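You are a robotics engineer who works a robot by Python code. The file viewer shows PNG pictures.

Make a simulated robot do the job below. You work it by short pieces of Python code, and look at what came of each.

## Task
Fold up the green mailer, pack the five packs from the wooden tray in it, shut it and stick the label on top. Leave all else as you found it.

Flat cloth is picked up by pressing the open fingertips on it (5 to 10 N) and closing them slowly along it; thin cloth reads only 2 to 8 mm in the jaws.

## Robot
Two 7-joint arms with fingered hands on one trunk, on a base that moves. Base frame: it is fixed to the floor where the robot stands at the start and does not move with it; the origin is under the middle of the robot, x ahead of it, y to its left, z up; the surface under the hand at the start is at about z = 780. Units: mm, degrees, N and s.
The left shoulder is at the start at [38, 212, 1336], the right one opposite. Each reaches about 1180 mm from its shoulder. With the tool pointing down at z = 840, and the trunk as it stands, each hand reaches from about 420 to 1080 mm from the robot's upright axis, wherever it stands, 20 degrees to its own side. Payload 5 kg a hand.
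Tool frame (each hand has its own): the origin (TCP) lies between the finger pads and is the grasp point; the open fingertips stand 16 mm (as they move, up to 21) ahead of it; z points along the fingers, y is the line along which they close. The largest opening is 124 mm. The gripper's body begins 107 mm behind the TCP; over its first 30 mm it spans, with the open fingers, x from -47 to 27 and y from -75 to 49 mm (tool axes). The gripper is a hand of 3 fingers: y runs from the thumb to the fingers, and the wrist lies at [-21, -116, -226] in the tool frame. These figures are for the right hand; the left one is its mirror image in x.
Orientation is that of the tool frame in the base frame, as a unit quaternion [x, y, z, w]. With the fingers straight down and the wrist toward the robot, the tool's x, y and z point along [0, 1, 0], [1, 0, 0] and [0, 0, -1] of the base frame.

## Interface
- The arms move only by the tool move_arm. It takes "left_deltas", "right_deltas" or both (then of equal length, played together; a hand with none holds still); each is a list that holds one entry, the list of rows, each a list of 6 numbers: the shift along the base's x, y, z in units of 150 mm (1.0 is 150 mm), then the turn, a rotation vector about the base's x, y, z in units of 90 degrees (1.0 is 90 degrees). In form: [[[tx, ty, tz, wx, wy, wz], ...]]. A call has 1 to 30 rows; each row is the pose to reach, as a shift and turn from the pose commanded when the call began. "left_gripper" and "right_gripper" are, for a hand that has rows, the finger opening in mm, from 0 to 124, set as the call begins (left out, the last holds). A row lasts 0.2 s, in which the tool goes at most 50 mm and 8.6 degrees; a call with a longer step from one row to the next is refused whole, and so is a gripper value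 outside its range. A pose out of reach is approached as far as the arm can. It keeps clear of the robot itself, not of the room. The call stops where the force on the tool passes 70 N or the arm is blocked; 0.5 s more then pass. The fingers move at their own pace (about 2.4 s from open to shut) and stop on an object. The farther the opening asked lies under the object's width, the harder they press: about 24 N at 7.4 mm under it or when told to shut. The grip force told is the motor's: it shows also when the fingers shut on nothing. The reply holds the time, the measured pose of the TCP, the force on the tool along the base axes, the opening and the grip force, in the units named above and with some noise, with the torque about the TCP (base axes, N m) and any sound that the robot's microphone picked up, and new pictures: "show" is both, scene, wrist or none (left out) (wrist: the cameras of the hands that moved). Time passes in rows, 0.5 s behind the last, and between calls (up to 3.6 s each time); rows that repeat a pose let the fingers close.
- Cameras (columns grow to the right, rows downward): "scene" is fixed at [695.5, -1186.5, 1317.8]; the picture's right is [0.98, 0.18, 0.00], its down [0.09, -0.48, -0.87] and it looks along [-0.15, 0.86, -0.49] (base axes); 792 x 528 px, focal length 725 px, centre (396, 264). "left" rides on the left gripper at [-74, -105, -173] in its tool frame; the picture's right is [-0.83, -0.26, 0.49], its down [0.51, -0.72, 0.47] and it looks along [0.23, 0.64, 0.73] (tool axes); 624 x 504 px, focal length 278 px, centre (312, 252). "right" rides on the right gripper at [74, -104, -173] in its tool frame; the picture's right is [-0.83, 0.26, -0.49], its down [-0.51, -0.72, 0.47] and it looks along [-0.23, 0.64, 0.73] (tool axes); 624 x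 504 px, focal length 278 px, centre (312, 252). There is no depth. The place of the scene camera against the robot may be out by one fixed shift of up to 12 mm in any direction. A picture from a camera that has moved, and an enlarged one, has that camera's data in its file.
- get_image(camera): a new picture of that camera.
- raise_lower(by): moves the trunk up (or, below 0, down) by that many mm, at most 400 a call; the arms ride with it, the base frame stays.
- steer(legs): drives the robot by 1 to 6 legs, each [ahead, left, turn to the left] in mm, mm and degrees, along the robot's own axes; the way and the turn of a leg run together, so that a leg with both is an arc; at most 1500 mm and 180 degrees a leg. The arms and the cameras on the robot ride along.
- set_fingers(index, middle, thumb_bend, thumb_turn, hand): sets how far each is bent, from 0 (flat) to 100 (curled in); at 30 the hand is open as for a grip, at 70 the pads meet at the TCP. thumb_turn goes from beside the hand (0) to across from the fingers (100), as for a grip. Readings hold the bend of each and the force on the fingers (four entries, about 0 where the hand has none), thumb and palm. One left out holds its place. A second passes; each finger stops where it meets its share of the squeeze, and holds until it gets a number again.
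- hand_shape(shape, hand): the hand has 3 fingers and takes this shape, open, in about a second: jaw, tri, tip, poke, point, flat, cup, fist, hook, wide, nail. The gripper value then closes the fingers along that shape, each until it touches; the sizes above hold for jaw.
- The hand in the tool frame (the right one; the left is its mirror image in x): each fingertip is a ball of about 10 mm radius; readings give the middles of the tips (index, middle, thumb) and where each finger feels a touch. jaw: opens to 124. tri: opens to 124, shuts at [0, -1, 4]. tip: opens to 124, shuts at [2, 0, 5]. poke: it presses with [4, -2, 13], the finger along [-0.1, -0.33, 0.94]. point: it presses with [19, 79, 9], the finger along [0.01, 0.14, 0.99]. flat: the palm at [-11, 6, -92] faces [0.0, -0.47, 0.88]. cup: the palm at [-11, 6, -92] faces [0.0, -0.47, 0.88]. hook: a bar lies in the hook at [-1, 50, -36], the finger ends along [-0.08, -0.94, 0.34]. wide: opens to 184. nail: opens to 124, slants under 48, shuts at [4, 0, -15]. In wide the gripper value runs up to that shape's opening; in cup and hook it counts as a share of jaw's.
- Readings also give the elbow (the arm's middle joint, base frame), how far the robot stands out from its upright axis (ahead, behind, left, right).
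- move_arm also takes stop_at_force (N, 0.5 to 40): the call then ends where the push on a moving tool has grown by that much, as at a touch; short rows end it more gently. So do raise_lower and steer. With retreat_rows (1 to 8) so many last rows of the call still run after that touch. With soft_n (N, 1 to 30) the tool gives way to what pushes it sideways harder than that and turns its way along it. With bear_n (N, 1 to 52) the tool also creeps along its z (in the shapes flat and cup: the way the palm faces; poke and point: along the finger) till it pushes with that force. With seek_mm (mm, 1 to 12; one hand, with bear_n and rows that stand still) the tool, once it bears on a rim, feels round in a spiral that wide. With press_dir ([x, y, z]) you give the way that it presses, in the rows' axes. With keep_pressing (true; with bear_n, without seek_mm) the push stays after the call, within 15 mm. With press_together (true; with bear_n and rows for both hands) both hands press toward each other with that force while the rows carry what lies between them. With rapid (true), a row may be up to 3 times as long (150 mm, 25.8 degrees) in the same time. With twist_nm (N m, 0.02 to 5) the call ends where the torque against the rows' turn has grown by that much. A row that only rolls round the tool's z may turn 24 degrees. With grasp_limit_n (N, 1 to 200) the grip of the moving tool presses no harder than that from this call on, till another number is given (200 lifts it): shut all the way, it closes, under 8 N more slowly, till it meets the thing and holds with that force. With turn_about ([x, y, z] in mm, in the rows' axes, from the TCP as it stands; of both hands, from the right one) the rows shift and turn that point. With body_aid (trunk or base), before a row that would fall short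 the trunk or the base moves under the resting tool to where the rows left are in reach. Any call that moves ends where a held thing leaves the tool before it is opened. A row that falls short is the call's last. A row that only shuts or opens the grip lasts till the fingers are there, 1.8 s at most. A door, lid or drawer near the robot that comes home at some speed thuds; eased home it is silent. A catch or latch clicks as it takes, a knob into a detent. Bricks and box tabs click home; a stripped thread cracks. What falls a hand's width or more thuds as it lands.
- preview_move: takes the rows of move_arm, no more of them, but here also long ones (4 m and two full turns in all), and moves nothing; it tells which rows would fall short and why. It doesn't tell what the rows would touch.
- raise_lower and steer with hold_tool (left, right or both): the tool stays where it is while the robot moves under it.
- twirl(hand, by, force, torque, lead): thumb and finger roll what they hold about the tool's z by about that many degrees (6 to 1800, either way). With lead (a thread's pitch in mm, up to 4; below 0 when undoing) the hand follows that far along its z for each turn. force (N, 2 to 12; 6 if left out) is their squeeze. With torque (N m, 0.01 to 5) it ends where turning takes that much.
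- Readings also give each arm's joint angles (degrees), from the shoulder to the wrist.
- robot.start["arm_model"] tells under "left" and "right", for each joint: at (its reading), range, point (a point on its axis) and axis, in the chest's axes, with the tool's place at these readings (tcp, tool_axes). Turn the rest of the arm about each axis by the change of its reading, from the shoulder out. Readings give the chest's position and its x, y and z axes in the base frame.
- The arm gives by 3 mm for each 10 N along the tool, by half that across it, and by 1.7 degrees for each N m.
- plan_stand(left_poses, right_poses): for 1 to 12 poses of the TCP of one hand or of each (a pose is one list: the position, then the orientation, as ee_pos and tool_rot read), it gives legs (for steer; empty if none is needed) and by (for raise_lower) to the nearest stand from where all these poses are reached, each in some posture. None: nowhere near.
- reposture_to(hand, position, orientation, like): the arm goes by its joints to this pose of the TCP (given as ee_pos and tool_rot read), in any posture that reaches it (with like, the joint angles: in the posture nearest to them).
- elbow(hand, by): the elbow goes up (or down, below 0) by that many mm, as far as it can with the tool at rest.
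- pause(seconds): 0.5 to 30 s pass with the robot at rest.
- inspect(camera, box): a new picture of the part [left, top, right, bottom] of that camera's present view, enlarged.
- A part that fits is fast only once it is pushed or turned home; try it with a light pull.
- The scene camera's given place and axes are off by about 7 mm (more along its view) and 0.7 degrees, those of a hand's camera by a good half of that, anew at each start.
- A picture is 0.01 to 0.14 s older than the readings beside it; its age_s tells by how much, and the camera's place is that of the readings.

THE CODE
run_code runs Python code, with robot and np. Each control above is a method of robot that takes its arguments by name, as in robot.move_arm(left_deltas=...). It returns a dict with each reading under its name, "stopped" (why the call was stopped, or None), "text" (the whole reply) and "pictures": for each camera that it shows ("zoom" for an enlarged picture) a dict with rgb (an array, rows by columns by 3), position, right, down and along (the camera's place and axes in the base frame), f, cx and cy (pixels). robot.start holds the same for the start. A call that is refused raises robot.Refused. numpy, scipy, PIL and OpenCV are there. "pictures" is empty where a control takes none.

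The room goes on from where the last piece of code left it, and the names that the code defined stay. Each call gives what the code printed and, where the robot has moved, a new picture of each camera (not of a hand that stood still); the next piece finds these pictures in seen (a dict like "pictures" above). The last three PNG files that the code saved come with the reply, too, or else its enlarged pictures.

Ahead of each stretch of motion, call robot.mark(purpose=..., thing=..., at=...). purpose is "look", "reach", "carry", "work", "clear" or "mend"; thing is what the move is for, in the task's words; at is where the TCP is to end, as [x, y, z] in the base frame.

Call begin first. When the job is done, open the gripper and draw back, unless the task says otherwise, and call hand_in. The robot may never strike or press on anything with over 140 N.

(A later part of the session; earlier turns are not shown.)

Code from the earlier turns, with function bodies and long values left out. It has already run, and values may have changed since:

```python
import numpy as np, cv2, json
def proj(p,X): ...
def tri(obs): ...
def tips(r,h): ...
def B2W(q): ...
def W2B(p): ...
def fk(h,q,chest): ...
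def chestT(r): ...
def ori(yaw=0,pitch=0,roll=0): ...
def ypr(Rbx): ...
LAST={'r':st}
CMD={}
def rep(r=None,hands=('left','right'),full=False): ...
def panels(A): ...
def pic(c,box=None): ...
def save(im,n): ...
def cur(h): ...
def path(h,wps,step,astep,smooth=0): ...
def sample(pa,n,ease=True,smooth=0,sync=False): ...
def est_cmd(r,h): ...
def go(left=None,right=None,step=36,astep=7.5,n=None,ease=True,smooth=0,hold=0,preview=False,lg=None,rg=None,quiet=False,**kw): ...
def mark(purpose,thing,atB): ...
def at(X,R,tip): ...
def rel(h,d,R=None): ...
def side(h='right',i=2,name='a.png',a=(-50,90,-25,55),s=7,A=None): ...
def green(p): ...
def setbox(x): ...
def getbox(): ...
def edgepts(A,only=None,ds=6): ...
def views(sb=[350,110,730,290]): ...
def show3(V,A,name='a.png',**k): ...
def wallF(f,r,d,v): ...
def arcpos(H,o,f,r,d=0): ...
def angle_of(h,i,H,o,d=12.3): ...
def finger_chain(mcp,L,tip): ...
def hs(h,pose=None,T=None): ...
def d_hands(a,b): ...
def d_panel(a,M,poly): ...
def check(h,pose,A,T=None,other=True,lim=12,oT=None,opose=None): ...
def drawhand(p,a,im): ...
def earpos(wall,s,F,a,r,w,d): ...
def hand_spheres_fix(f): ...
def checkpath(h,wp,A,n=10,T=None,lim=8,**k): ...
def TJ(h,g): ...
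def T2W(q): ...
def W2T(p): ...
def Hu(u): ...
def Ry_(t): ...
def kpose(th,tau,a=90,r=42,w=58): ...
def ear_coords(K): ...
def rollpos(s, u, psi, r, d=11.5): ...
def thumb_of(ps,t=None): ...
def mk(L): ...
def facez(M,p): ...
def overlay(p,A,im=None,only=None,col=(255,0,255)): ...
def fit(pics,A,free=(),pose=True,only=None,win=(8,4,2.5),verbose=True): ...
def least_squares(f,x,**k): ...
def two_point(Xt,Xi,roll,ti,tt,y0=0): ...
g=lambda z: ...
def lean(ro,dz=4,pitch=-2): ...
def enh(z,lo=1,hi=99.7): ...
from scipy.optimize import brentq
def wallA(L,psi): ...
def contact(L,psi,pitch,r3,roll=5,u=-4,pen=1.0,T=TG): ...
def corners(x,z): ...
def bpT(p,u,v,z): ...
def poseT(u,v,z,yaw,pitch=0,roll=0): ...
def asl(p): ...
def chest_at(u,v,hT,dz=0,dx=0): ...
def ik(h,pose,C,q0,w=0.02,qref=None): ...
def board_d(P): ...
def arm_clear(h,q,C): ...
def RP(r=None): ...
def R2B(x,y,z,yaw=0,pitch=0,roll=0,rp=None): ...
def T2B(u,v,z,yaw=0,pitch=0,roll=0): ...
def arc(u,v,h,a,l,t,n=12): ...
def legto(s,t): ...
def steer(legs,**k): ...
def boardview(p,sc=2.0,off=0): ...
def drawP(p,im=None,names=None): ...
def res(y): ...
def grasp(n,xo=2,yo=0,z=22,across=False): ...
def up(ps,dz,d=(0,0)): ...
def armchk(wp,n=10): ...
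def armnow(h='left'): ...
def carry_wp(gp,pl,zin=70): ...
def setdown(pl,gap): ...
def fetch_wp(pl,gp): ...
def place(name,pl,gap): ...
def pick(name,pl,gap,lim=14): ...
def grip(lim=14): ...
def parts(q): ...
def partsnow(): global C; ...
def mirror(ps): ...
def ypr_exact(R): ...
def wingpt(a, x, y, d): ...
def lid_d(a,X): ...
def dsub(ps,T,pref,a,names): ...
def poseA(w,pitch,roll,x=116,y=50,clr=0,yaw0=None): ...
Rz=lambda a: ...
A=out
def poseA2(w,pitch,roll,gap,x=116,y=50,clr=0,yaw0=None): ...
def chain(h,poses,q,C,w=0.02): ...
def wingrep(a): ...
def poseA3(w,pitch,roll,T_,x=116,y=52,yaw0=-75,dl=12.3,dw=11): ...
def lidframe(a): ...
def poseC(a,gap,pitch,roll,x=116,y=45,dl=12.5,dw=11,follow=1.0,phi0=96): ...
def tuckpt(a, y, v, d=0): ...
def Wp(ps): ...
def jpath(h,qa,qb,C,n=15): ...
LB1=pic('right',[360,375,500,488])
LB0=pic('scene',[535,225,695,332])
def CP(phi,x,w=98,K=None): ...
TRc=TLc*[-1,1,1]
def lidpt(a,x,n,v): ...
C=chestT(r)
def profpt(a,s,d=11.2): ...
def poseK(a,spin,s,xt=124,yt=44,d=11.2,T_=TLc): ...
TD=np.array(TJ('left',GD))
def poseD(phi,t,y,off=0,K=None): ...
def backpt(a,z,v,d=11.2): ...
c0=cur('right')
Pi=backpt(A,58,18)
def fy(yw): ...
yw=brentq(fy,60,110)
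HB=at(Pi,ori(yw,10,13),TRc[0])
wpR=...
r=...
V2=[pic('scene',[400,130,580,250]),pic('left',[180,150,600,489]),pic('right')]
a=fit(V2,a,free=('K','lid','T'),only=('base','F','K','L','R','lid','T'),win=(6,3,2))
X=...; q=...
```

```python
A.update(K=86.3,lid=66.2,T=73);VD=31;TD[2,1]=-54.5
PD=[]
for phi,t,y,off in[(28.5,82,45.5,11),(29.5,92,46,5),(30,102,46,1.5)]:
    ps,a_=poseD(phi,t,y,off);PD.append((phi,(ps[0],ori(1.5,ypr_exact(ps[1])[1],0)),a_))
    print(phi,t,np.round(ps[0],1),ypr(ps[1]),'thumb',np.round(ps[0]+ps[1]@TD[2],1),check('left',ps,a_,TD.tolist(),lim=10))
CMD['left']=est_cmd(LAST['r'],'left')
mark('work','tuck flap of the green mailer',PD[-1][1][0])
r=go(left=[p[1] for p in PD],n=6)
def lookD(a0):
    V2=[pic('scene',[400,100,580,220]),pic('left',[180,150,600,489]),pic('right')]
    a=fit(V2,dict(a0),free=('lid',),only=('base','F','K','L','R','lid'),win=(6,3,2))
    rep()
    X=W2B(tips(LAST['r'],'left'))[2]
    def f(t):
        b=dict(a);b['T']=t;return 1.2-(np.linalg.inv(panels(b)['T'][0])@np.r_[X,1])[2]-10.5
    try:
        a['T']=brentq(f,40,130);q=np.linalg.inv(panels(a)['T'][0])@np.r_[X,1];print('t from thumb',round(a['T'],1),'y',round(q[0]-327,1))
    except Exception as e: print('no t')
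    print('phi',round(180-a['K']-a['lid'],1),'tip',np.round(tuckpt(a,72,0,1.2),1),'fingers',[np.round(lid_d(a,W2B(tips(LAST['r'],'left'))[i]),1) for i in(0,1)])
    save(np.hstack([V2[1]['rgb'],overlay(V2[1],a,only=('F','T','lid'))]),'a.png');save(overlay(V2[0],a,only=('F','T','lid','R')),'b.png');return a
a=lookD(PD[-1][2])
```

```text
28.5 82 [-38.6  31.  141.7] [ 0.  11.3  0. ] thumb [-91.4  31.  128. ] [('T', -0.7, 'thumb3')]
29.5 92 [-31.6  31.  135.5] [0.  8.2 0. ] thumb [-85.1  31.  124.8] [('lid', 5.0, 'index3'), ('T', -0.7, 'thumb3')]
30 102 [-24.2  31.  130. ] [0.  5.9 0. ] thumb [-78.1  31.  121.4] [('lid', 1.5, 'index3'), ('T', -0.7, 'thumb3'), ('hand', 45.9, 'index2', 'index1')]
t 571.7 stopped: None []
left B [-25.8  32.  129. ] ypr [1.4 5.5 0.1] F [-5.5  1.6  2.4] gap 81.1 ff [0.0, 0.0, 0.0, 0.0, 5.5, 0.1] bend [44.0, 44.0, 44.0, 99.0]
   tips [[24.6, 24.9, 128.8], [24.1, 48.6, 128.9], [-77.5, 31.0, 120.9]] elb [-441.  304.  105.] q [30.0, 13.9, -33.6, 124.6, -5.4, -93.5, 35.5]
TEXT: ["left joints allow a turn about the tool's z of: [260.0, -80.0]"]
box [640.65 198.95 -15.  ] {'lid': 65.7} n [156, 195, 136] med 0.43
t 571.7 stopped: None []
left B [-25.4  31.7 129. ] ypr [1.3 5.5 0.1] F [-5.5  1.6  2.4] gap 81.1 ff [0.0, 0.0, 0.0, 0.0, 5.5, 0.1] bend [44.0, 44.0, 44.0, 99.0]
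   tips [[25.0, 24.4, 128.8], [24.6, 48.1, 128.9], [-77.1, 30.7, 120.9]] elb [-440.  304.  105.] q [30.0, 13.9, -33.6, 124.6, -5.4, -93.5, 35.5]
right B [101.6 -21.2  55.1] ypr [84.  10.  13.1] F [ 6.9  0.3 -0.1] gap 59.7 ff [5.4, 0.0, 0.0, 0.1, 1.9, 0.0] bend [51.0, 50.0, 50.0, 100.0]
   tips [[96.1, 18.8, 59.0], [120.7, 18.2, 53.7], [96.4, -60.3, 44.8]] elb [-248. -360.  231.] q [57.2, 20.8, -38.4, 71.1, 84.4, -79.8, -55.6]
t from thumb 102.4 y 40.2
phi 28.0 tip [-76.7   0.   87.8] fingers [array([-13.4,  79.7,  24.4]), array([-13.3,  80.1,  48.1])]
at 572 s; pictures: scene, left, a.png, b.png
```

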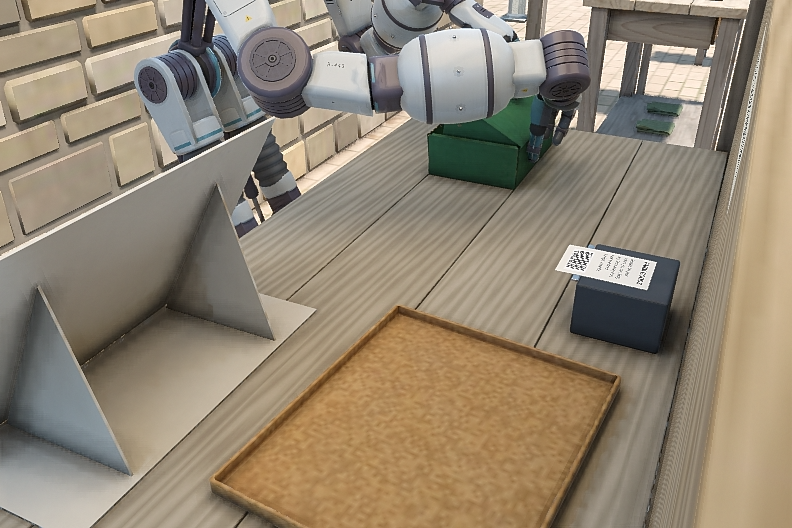

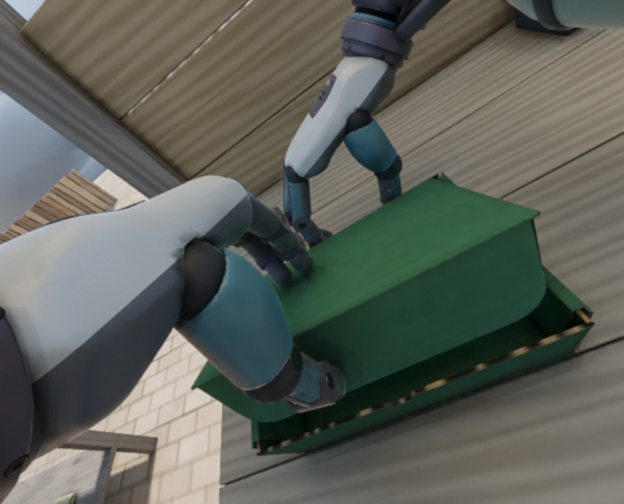

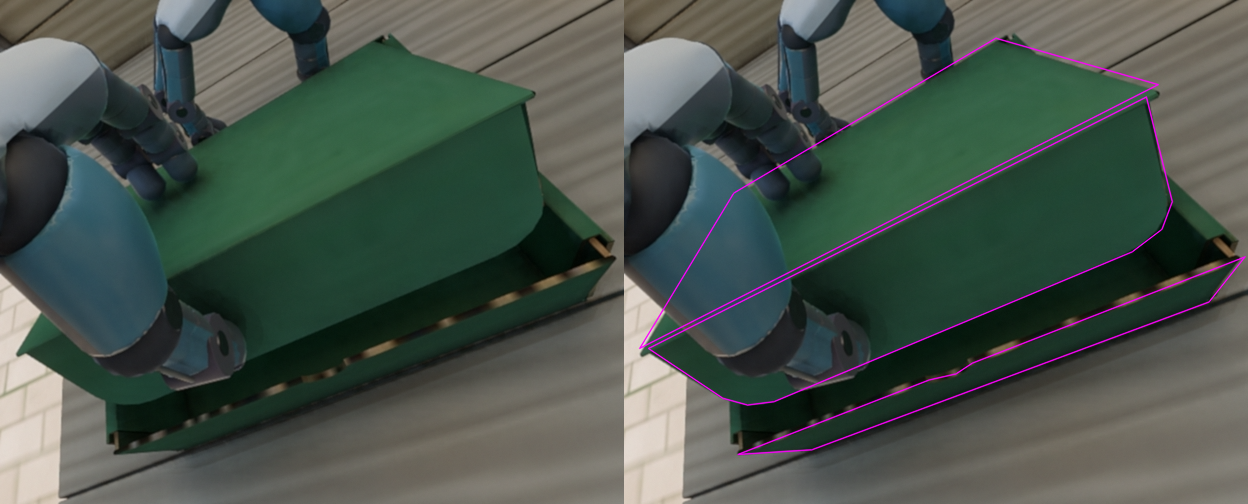

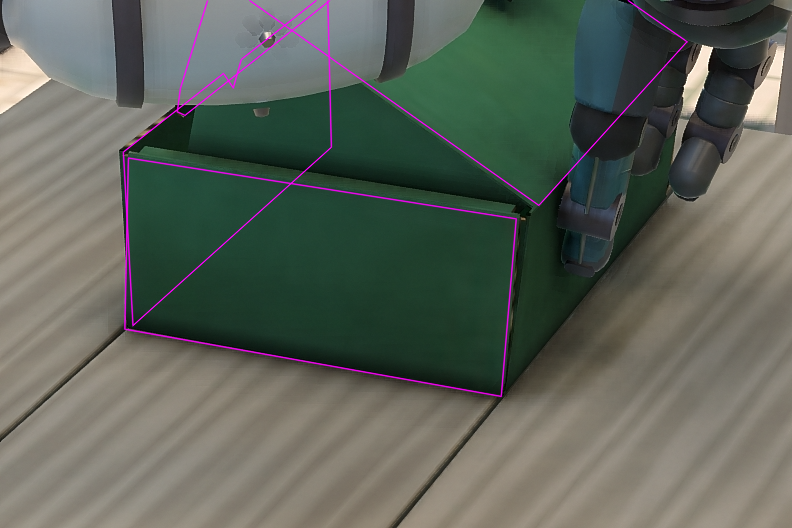

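```python
A.update(lid=a['lid'],T=a['T']);TD[2,1]=-52.5
PD=[]
for phi,t,y,off in[(23,101,39,-1.5),(17,96,35,-2)]:
    ps,a_=poseD(phi,t,y,off);PD.append(ps)
tf_=(TD[0]+TD[1])/2
for phi,pi in[(10,3),(4,-4),(0,-7)]:
    a_=dict(A);a_.update(lid=180-A['K']-phi,T=88);ps=at(lidpt(a_,81,-9,VD-tf_[0]*0+3.8),ori(0,pi,0),tf_);PD.append(ps)
    print(phi,np.round(ps[0],1),'thumb',np.round(ps[0]+ps[1]@TD[2],1),check('left',ps,a_,TD.tolist(),lim=10))
print([(np.round(p[0],1),ypr(p[1])) for p in PD[:2]])
mark('work','lid of the green mailer',PD[-1][0])
r=go(left=PD,n=12,stop_at_force=18)
a_=dict(A);a_.update(lid=180-A['K']-2,T=86);a=lookD(a_)
```

```text
10 [-39.8  31.  104.8] thumb [-92.1  31.   99.1] [('F', 9.7, 'thumb3'), ('lid', -2.2, 'index3'), ('T', 5.2, 'thumb3')]
4 [-41.1  31.  102.7] thumb [-93.7  31.  103.3] [('lid', -2.2, 'index3')]
0 [-41.4  31.   99.7] thumb [-93.9  31.  103.1] [('lid', -2.2, 'index3')]
[(array([-29.5,  31. , 117.5]), array([0. , 7.2, 0. ])), (array([-34.6,  31. , 107.5]), array([ 0. , 10.1,  0. ]))]
t 575.0 stopped: None []
left B [-40.2  30.5 100.5] ypr [ 0.  -6.7 -0.1] F [0.6 0.6 3.1] gap 80.8 ff [1.6, 1.3, 0.0, 0.0, 0.1, 0.0] bend [44.0, 45.0, 44.0, 99.0]
   tips [[9.9, 22.9, 89.8], [8.2, 45.7, 90.3], [-91.2, 30.6, 102.5]] elb [-428.  288.  106.] q [31.4, 12.0, -31.1, 120.3, 2.6, -100.8, 32.8]
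TEXT: ["left joints allow a turn about the tool's z of: [240.0, -70.0]"]
box [637.59 199.47 -15.52] {'lid': 90.3} n [176, 154, 124] med 0.6
t 575.0 stopped: None []
left B [-37.4  30.4 100.5] ypr [ 0.5 -6.7 -0.1] F [0.6 0.6 3.1] gap 80.8 ff [1.6, 1.3, 0.0, 0.0, 0.1, 0.0] bend [44.0, 45.0, 44.0, 99.0]
   tips [[12.8, 23.3, 89.8], [10.9, 46.1, 90.3], [-88.4, 30.0, 102.5]] elb [-427.  284.  106.] q [31.4, 12.0, -31.1, 120.3, 2.6, -100.8, 32.8]
right B [102.8 -20.7  56. ] ypr [84.8  9.9 13.1] F [ 1.6 -0.9  0.2] gap 59.0 ff [1.1, 0.1, 0.0, 0.1, 0.0, 0.0] bend [50.0, 50.0, 51.0, 100.0]
   tips [[96.4, 20.1, 58.9], [121.3, 18.9, 54.6], [98.1, -59.6, 45.8]] elb [-242. -364.  226.] q [57.1, 20.9, -38.5, 71.3, 84.5, -79.9, -55.7]
t from thumb 104.4 y -15.5
phi 3.4 tip [-62.6   0.   18.3] fingers [array([-5.7, 76.8, 23.3]), array([-6.1, 78.7, 46.1])]
at 575 s; pictures: scene, left, a.png, b.png
```

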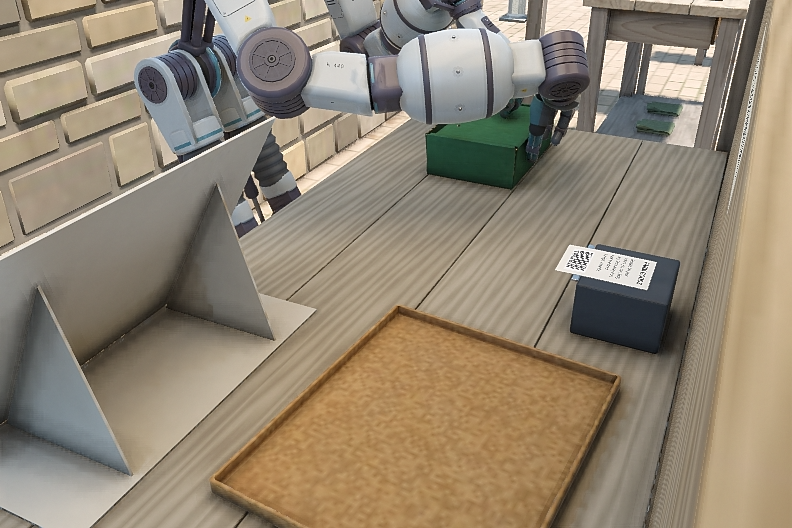

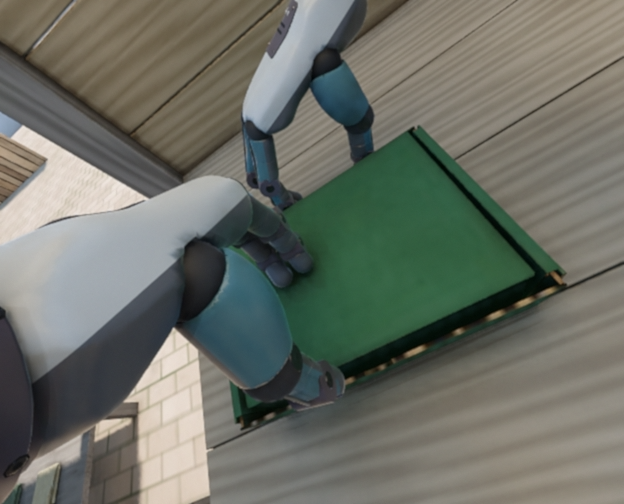

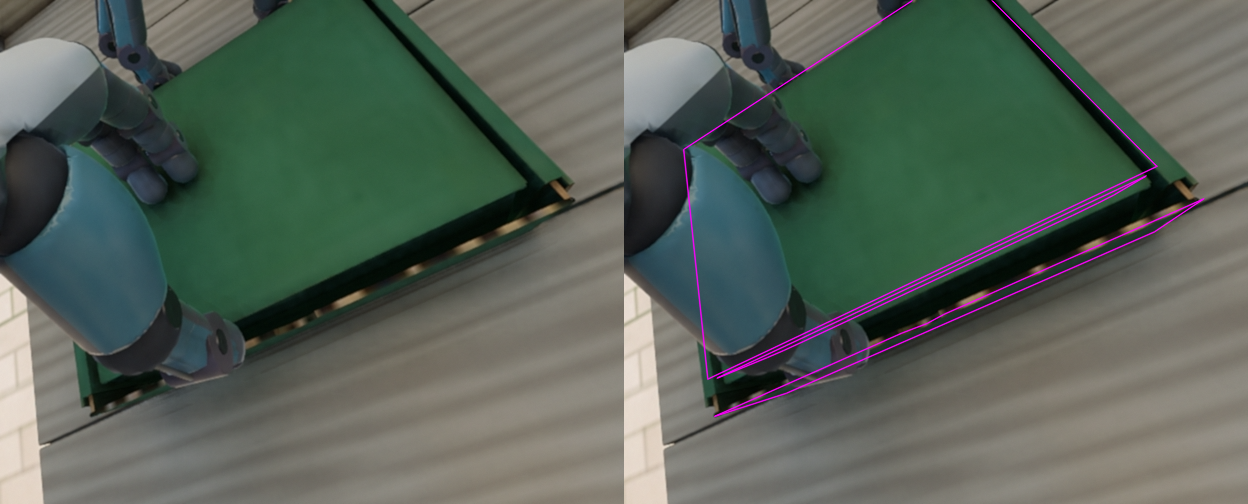

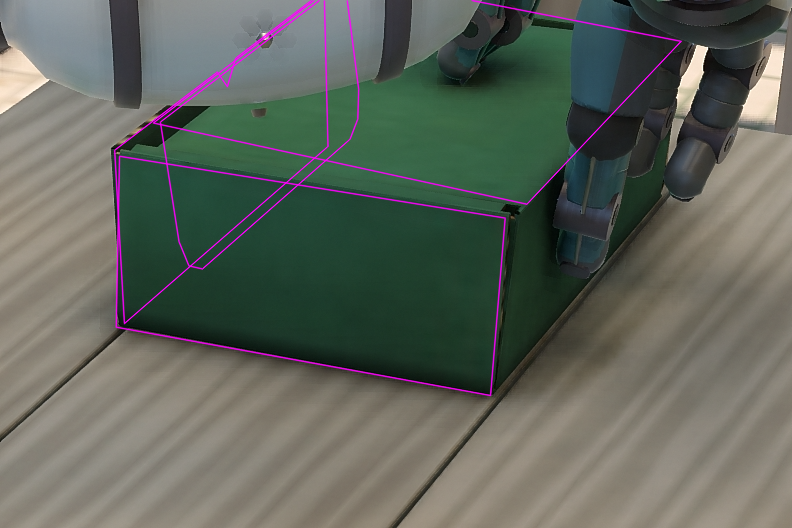

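```python
A.update(lid=180-A['K']+0.5,T=85,WL=88,WR=88)
c0=cur('left');mark('work','lid of the green mailer',c0[0]+[0,0,-5])
r=go(left=[(c0[0]+[0,0,-8],c0[1])],n=6,ease=False,stop_at_force=8)
z_=pic('scene',[400,90,580,210]);save(z_['rgb'],'b.png')
```

```text
t 576.5 stopped: stopped in row 5 (left hand): the force on the tool changed by as much as was asked; the commanded pose now lies on the row's line, as far along as the tool got []
left B [-37.3  31.  100.5] ypr [ 0.6 -6.1 -0.2] F [ 0.6 -0.2  1.5] gap 82.2 ff [0.5, 0.9, 0.0, 0.1, 0.0, 0.1] bend [43.0, 43.0, 44.0, 99.0]
   tips [[13.2, 22.3, 90.1], [13.9, 48.0, 90.1], [-89.3, 31.1, 101.9]] elb [-426.  286.  110.] q [31.3, 12.0, -31.2, 120.4, 2.3, -100.5, 32.9]
TEXT: ["left joints allow a turn about the tool's z of: [240.0, -70.0]", "stopped in row 5 (left hand): the force on the tool changed by as much as was asked; the commanded pose now lies on the row's line, as far along as the tool got"]
at 576 s; pictures: scene, b.png
```

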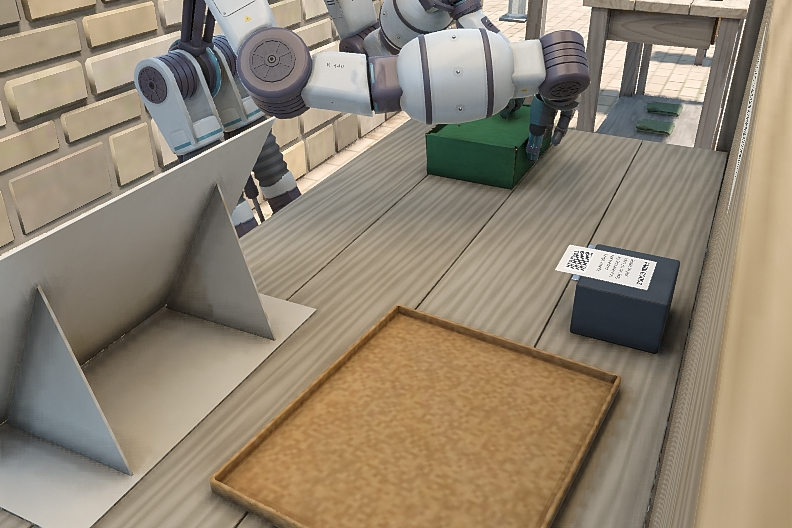

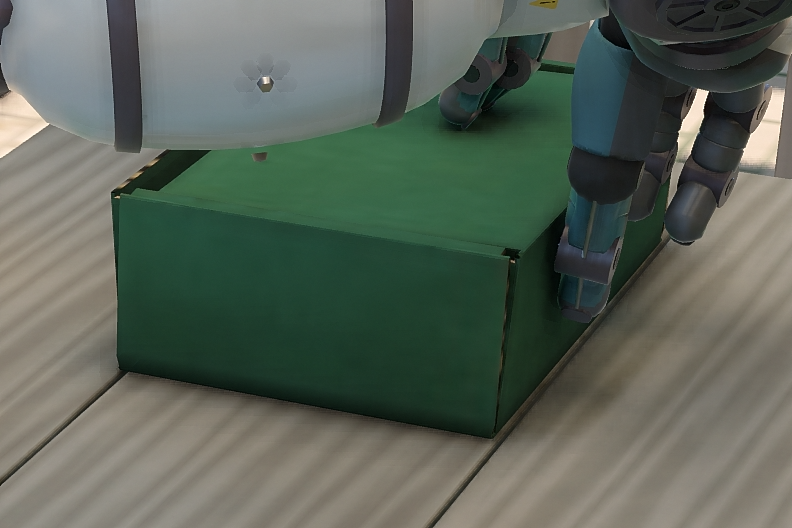

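```python
pr={'nearL':((172,98),(179,205)),'farL':((601,182),(322,111)),'farR':((555,320),(425,298)),'nearR':((101,223),(288,431)),'barL_front':((269,99),(194,153)),'barL_back':((296,101),(207,147)),'barR_front':((181,266),(333,437)),'barR_back':((211,271),(346,430))}
LC={}
for k_,(p0_,p1_) in pr.items():
    o_=tri([(LB0,*p0_),(LB1,*p1_)]);X=o_[0] if isinstance(o_,tuple) else o_
    LC[k_]=W2T(X);print(k_,np.round(W2T(X),1),np.round(o_[1],1) if isinstance(o_,tuple) else '')
```

```text
nearL [ 225.  -389.5   75.4] [[ 4.  -3.4]
 [-2.   3.1]]
farL [ 338.2 -389.7   76.5] [[ 4.6 -4.5]
 [-2.1  2.9]]
farR [ 338.4 -465.2   76.7] [[ 6.7 -5.8]
 [-2.8  4.2]]
nearR [ 225.2 -465.3   75.8] [[ 5.1 -3.7]
 [-2.2  4.1]]
barL_front [ 248.7 -377.6   74.4] [[ 2.8 -2.6]
 [-1.4  2.1]]
barL_back [ 256.1 -378.    75.7] [[ 3.1 -2.9]
 [-1.5  2.3]]
barR_front [ 248.4 -476.5   74.6] [[ 3.9 -3. ]
 [-1.6  3. ]]
barR_back [ 256.  -477.5   75.5] [[ 3.5 -2.8]
 [-1.5  2.6]]
at 576 s; pictures: none, as the robot has not moved
```

```python
for h in('left','right'): CMD[h]=est_cmd(LAST['r'],h)
cl_,cr_=cur('left'),cur('right')
mark('clear','lid of the green mailer',cl_[0]+[0,0,22])
r=go(left=[(cl_[0]+[0,0,22],cl_[1])],right=[(cr_[0]+[12,0,8],cr_[1]),(cr_[0]+[20,-14,45],cr_[1])],n=5)
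z_=pic('scene',[400,90,580,210]);save(overlay(z_,A,only=('lid',)),'b.png')
z2_=pic('right');save(np.hstack([z2_['rgb'],overlay(z2_,A,only=('lid','F','R','L'))]),'a.png')
```

```text
t 578.0 stopped: None []
left B [-38.8  31.1 122.6] ypr [ 0.7 -6.9  0.1] F [-0.   0.4  0.7] gap 81.9 ff [0.0, 0.0, 0.0, 0.1, 0.0, 0.1] bend [44.0, 43.0, 44.0, 99.0]
   tips [[12.0, 23.2, 111.2], [10.8, 46.9, 111.6], [-90.7, 31.1, 124.7]] elb [-403.  301.  118.] q [34.6, 13.7, -33.0, 121.5, 5.2, -103.9, 35.6]
right B [122.8 -35.4  99.8] ypr [84.8  9.9 13.1] F [ 0.5 -0.5 -0.4] gap 59.5 ff [0.0, 0.1, 0.0, 0.0, 0.0, 0.0] bend [50.0, 50.0, 51.0, 100.0]
   tips [[116.6, 5.6, 104.2], [141.3, 4.2, 98.4], [118.1, -74.3, 89.6]] elb [-224. -369.  251.] q [60.4, 21.4, -37.5, 70.9, 85.8, -82.9, -54.3]
TEXT: ["left joints allow a turn about the tool's z of: [240.0, -60.0]", "right joints allow a turn about the tool's z of: [140.0, -110.0]"]
at 578 s; pictures: scene, right, left, b.png, a.png
```

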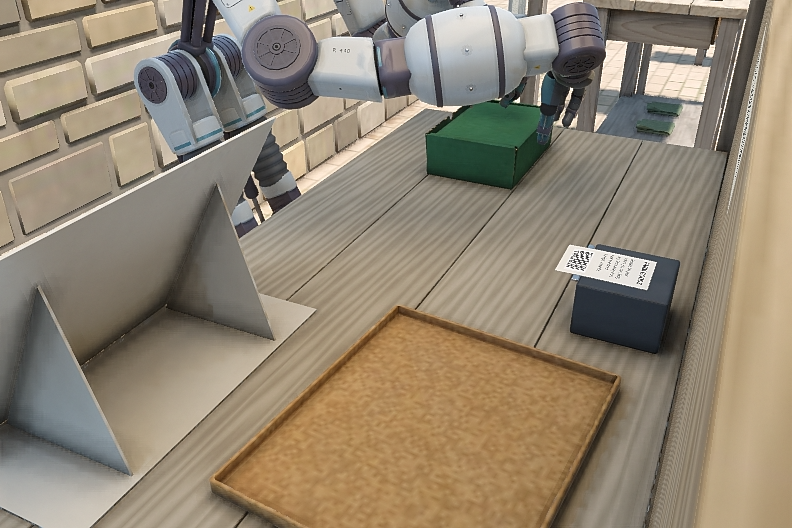

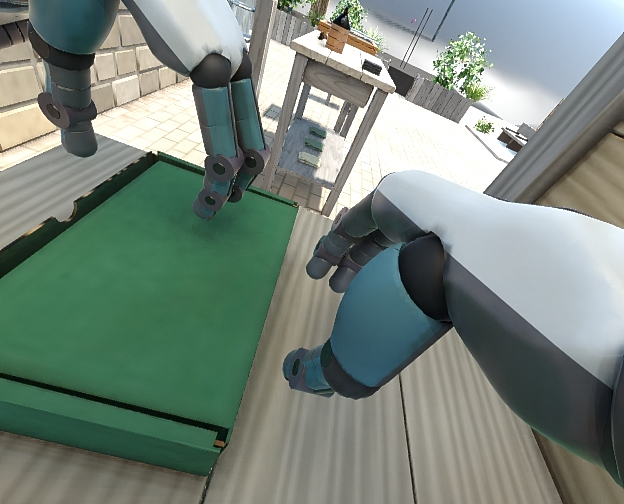

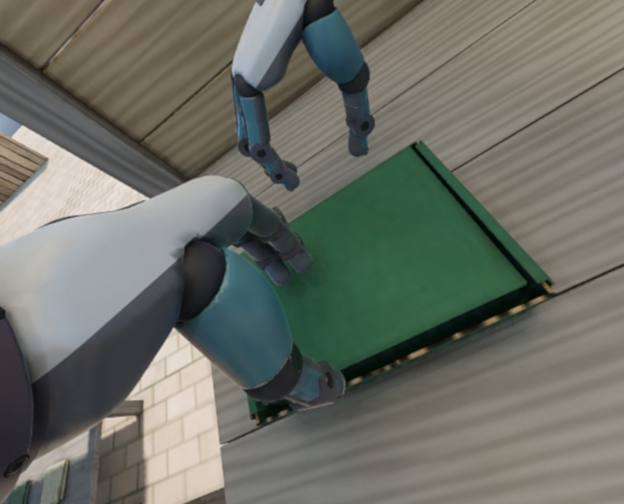

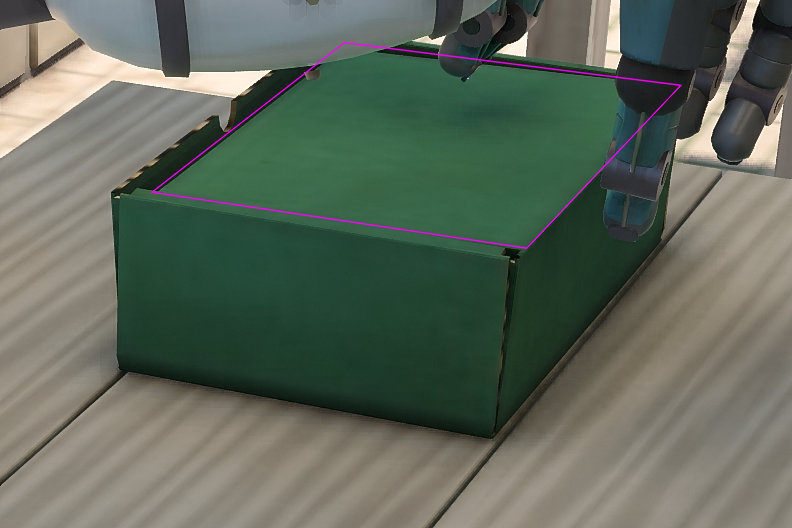

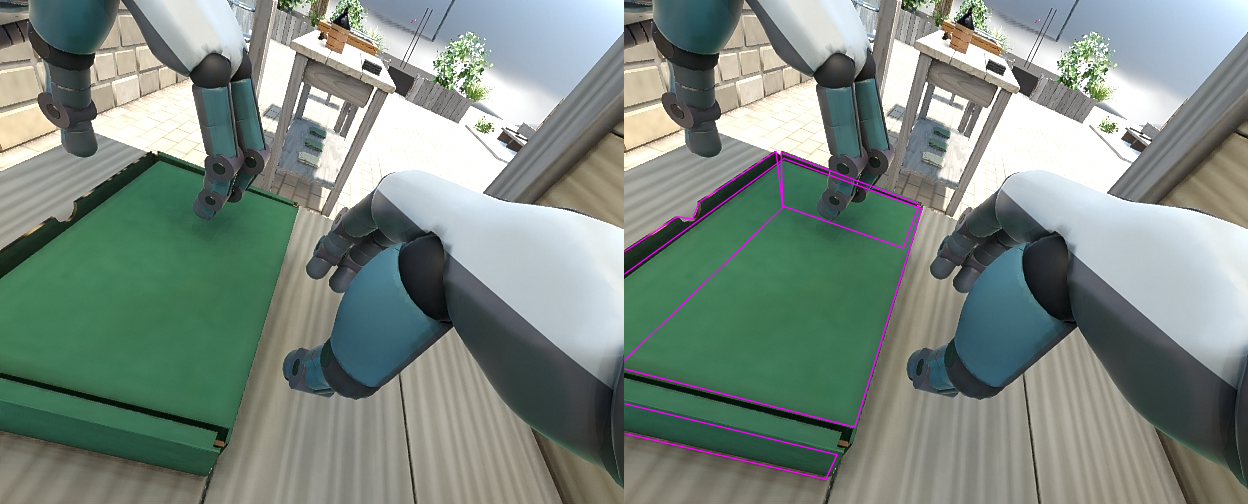

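```python
C=chestT(LAST['r'])
VL=-427.5
preG=T2B(178,VL,84,0,60,0)
wpR=[(np.array([135,-150,165.]),ori(62,20,8)),T2B(150,-320,165,28,40,0),T2B(160,-415,120,4,56,0),preG]
waitL=(np.array([35,75,175.]),ori(-80,15,0))
Ps,Rs=sample(path('right',wpR,36,7.5),12,False,1);q=np.array(LAST['r']['right_joint angles'])
TR36=TJ('right',36)
for p_,R_ in zip(Ps,Rs):
    q,e=ik('right',Wp((p_,R_)),C,q);S,N=hs('right',(p_,R_),TR36);k=(S[:,2]-S[:,3]).argmin()
    J_=W2T(fk('right',q,C)[2])
    print(np.round(W2T(B2W(p_))),np.round(q),round(e,1),'board',round(arm_clear('right',q,C)[0]),'elb',np.round(J_[3]),'low',N[k],round(S[k,2]-S[k,3]),check('right',(p_,R_),A,TR36,lim=20,other=False))
_=go(right=wpR,left=[waitL],preview=True,smooth=1)
```

```text
[ 95. -30. 122.] [ 57.  26. -33.  78.  86. -78. -50.] 0.0 board 188 elb [-288. -362.  240.] low thumb3 103 []
[ 99. -69. 143.] [ 52.  30. -28.  84.  86. -73. -46.] 0.0 board 173 elb [-319. -395.  233.] low thumb3 122 []
[ 105. -108.  158.] [ 48.  34. -23.  89.  85. -67. -42.] 0.0 board 154 elb [-351. -422.  227.] low thumb3 135 []
[ 113. -150.  164.] [ 43.  36. -18.  92.  84. -61. -42.] 0.0 board 136 elb [-383. -442.  220.] low thumb3 140 []
[ 122. -193.  165.] [ 39.  37. -14.  93.  83. -55. -41.] 0.0 board 117 elb [-414. -454.  212.] low thumb3 139 []
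[ 132. -237.  165.] [ 34.  38.  -9.  94.  82. -48. -42.] 0.0 board 98 elb [-442. -460.  203.] low thumb3 137 []
[ 141. -279.  164.] [ 30.  37.  -4.  94.  80. -42. -42.] 0.0 board 80 elb [-465. -459.  192.] low thumb3 135 []
[ 148. -318.  160.] [ 27.  36.  -0.  94.  79. -36. -43.] 0.0 board 67 elb [-486. -450.  179.] low thumb3 129 []
[ 153. -352.  149.] [ 24.  33.   4.  93.  79. -28. -46.] 0.0 board 63 elb [-506. -432.  161.] low thumb3 117 []
[ 157. -382.  134.] [ 22.  29.   7.  92.  81. -20. -53.] 0.0 board 66 elb [-519. -406.  143.] low thumb3 101 []
[ 165. -408.  114.] [ 22.  20.  13.  88.  91. -17. -71.] 0.0 board 80 elb [-515. -347.  115.] low thumb3 79 []
[ 178. -428.   84.] [ 27.  10.  24.  81. 102. -24. -95.] 0.0 board 99 elb [-479. -266.   99.] low wrist 43 []
16 rows: every row is in reach
left fingertips at the last pose, as now bent (base frame): [[678.0, 213.0, 962.0], [702.0, 210.0, 962.0], [696.0, 311.0, 938.0]]
right fingertips at the last pose, as now bent (base frame): [[743.0, -309.0, 895.0], [736.0, -333.0, 895.0], [701.0, -307.0, 826.0]]
at 578 s; pictures: scene
```

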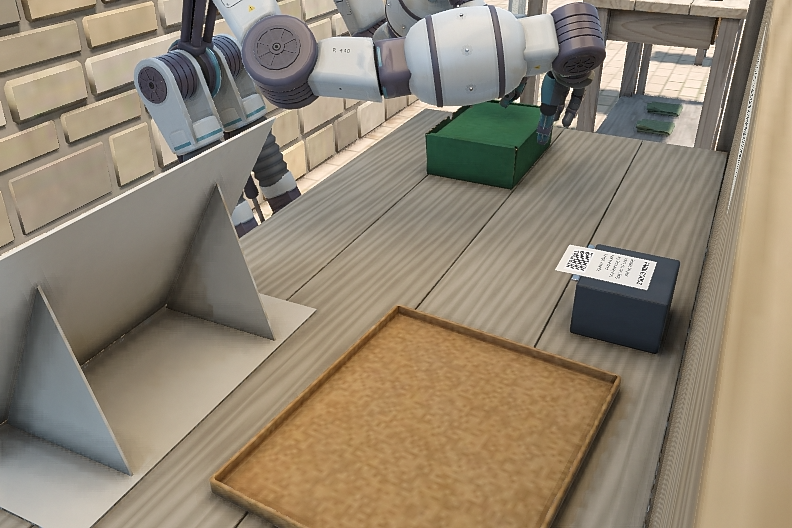

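```python
preG=T2B(172,VL,100,0,58,0)
wpR=[(np.array([135,-150,165.]),ori(60,20,8)),T2B(152,-310,168,24,38,0),T2B(162,-410,135,3,53,0),preG]
mark('reach','label',T2B(233,VL,78)[0])
r=go(right=wpR,left=[(np.array([-10,55,160.]),ori(-35,5,0)),waitL],smooth=.8,n=18,rg=36,lg=35)
armnow('right')
LB2=pic('right');LB3=pic('scene',[500,200,700,333]);save(LB3['rgb'],'b.png')
```

```text
t 582.1 stopped: None []
left B [ 34.7  73.5 174.2] ypr [-80.4  14.4   0.5] F [-0.3 -0.1  0.5] gap 35.6 ff [0.0, 0.0, 0.1, 0.0, 0.1, 0.0] bend [59.0, 59.0, 58.0, 100.0]
   tips [[30.4, 45.6, 175.8], [53.2, 49.4, 176.1], [30.4, 99.7, 164.5]] elb [-341.  433.  204.] q [46.4, 29.9, -26.5, 102.4, 79.3, -78.1, -45.5]
right B [ 208.8 -469.5   99.9] ypr [ 0.  58.1  0.8] F [-0.4  0.5 -0.9] gap 35.0 ff [0.1, 0.1, 0.0, 0.1, 0.1, 0.1] bend [58.0, 58.0, 58.0, 100.0]
   tips [[226.2, -461.1, 119.8], [228.0, -485.0, 120.0], [196.7, -469.0, 73.2]] elb [-480. -518.  186.] q [22.3, 39.3, -10.7, 84.3, 68.4, 11.7, -28.1]
TEXT: ["left joints allow a turn about the tool's z of: [150.0, -150.0]", "right joints allow a turn about the tool's z of: [60.0, -270.0]"]
arm-board clearance (np.float64(59.773891208385905), array([-518., -470.,  187.]))
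at 582 s; pictures: scene, right, left, b.png
```

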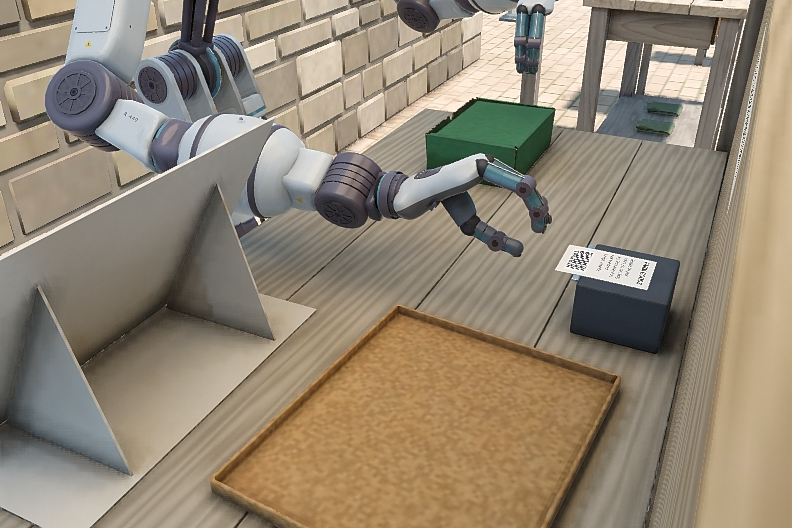

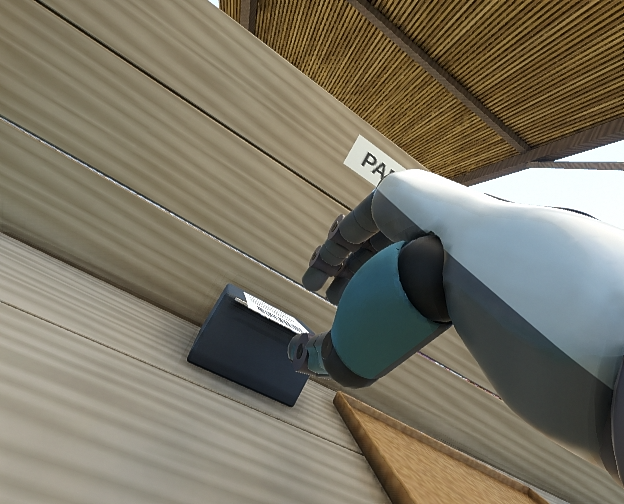

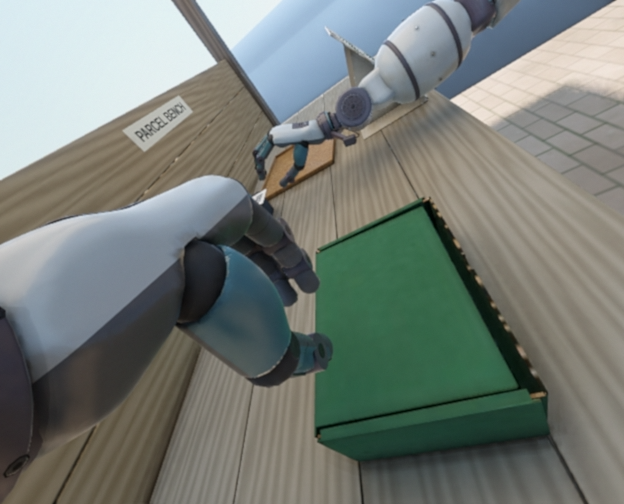

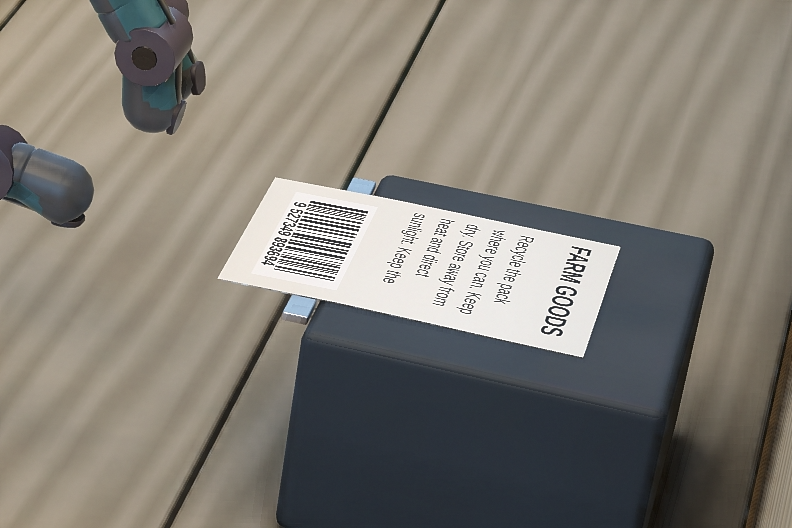

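```python
LB2=pic('right',[215,255,355,368])
def drawpts(p,Xs,rad=None,col=(255,0,255),im=None):
    im=p['rgb'].copy() if im is None else im
    for X in Xs:
        u_,v_=proj(p,X)
        if rad:
            o,R_=np.array(p['position']),np.array(p['right']);u2,v2=proj(p,X+R_*rad);cv2.circle(im,(int(u_),int(v_)),int(np.hypot(u2-u_,v2-v_)),(0,255,255),1)
        else: cv2.drawMarker(im,(int(round(u_)),int(round(v_))),col,cv2.MARKER_CROSS,10,1)
    return im
Xs=[T2W(v_) for v_ in LC.values()];tp=tips(LAST['r'],'right')
im1=drawpts(LB2,tp,10,im=drawpts(LB2,Xs));im2=drawpts(LB3,tp,10,im=drawpts(LB3,Xs))
save(np.hstack([LB2['rgb'],im1]),'a.png');save(im2,'b.png');print(np.round(W2T(tp),1))
```

```text
[[ 191.2 -418.3  119.8]
 [ 192.8 -442.3  120. ]
 [ 161.7 -426.    73.2]]
at 582 s; pictures: a.png, b.png
```

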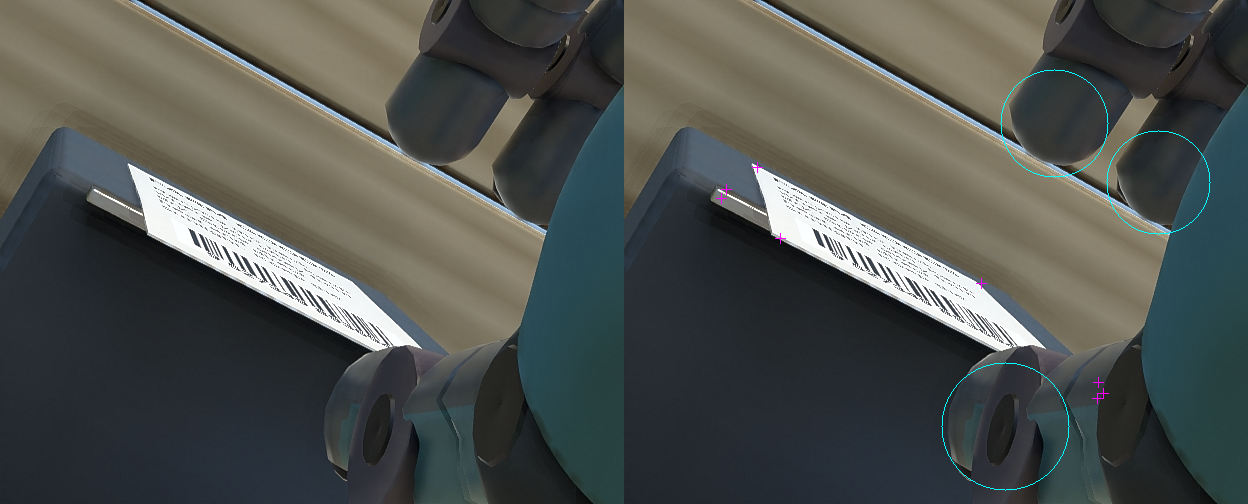

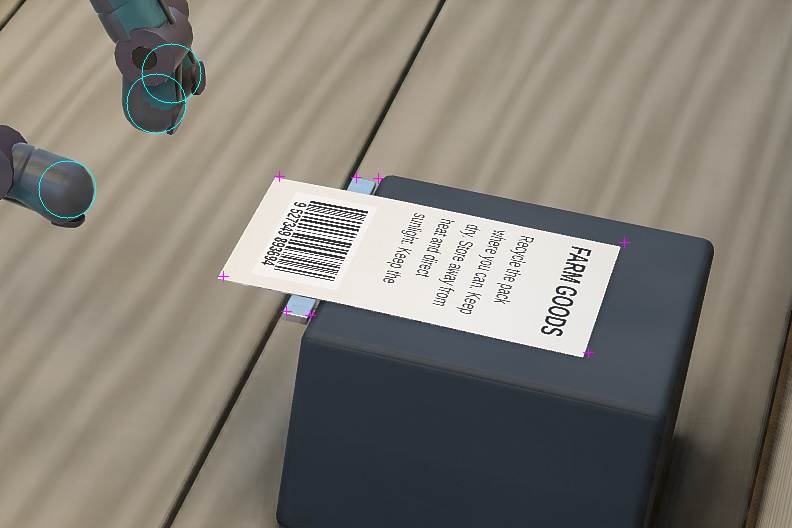

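```python
GL=T2B(233.5,-427,77.5,0,63,0)
r=go(right=[T2B(205,-427,83,0,61,0),GL],n=7,smooth=.2)
print(np.round(W2T(tips(r,'right')),1));armnow('right')
LB2=pic('right',[215,235,375,364]);LB3=pic('scene',[520,210,680,317]);save(LB2['rgb'],'a.png');save(LB3['rgb'],'b.png')
```

```text
t 583.9 stopped: None []
right B [ 268.9 -469.1   75.2] ypr [ 0.6 63.   0.1] F [ 0.3 -0.  -0.8] gap 35.0 ff [0.1, 0.0, 0.0, 0.1, 0.0, 0.1] bend [58.0, 58.0, 58.0, 100.0]
   tips [[284.6, -460.5, 96.5], [286.4, -484.5, 96.9], [259.2, -468.7, 47.6]] elb [-406. -512.  210.] q [35.0, 40.2, -26.6, 68.5, 58.8, 25.3, -12.9]
TEXT: ["right joints allow a turn about the tool's z of: [320.0, -270.0]"]
[[ 249.6 -418.3   96.5]
 [ 251.2 -442.3   96.9]
 [ 224.2 -426.3   47.6]]
arm-board clearance (np.float64(57.023935979674235), array([-441., -467.,  210.]))
at 584 s; pictures: scene, right, a.png, b.png
```

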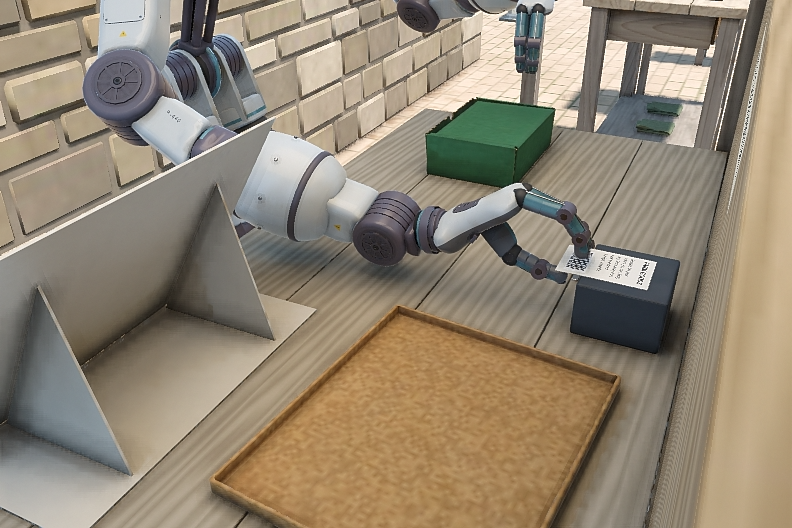

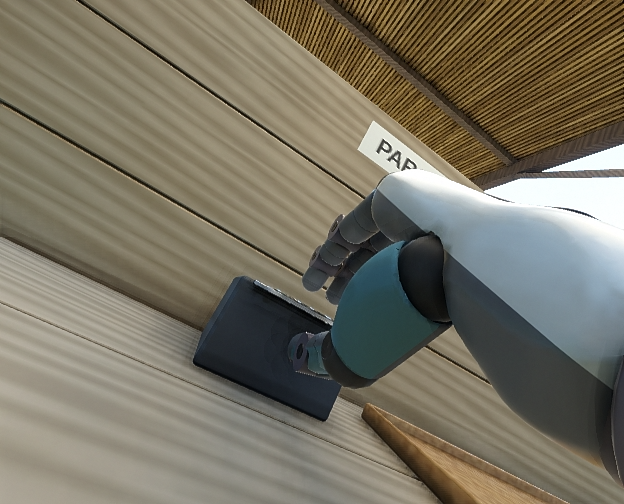

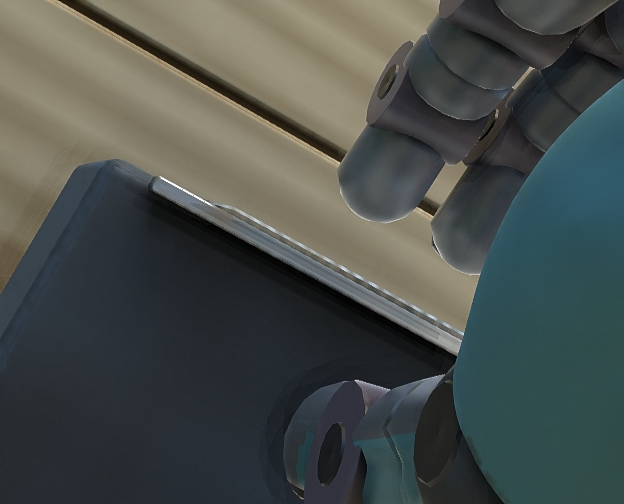

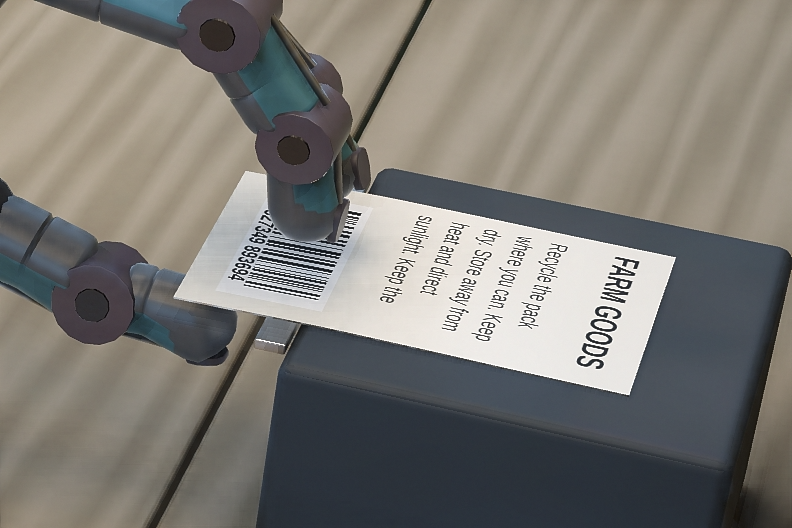

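```python
c0=cur('right');mark('work','label',c0[0]+[1,0,3])
r=go(right=[(c0[0]+[1,0,3.2],c0[1])],n=2,hold=5,lg=None,rg=0,grasp_limit_n=10)
print(np.round(W2T(tips(r,'right')),1),r['right_finger_force'])
LB2=pic('right',[215,235,375,364]);LB3=pic('scene',[520,210,680,317]);save(LB2['rgb'],'a.png');save(LB3['rgb'],'b.png')
```

```text
t 585.7 stopped: None []
right B [ 269.7 -470.4   79.7] ypr [ 0.6 63.1  0.2] F [ 0.6 -0.4  3.1] gap 0.0 ff [6.0, 2.5, 0.1, 0.0, 1.9, 0.1] bend [70.0, 70.0, 69.0, 100.0]
   tips [[277.1, -462.6, 83.6], [277.7, -485.9, 83.8], [266.4, -469.8, 66.9]] elb [-410. -513.  211.] q [34.9, 40.3, -26.1, 69.0, 59.0, 24.8, -13.3]
TEXT: ["right joints allow a turn about the tool's z of: [320.0, -270.0]"]
[[ 242.1 -420.3   83.6]
 [ 242.5 -443.7   83.8]
 [ 231.4 -427.4   66.9]] 10.0
at 586 s; pictures: scene, right, a.png, b.png
```

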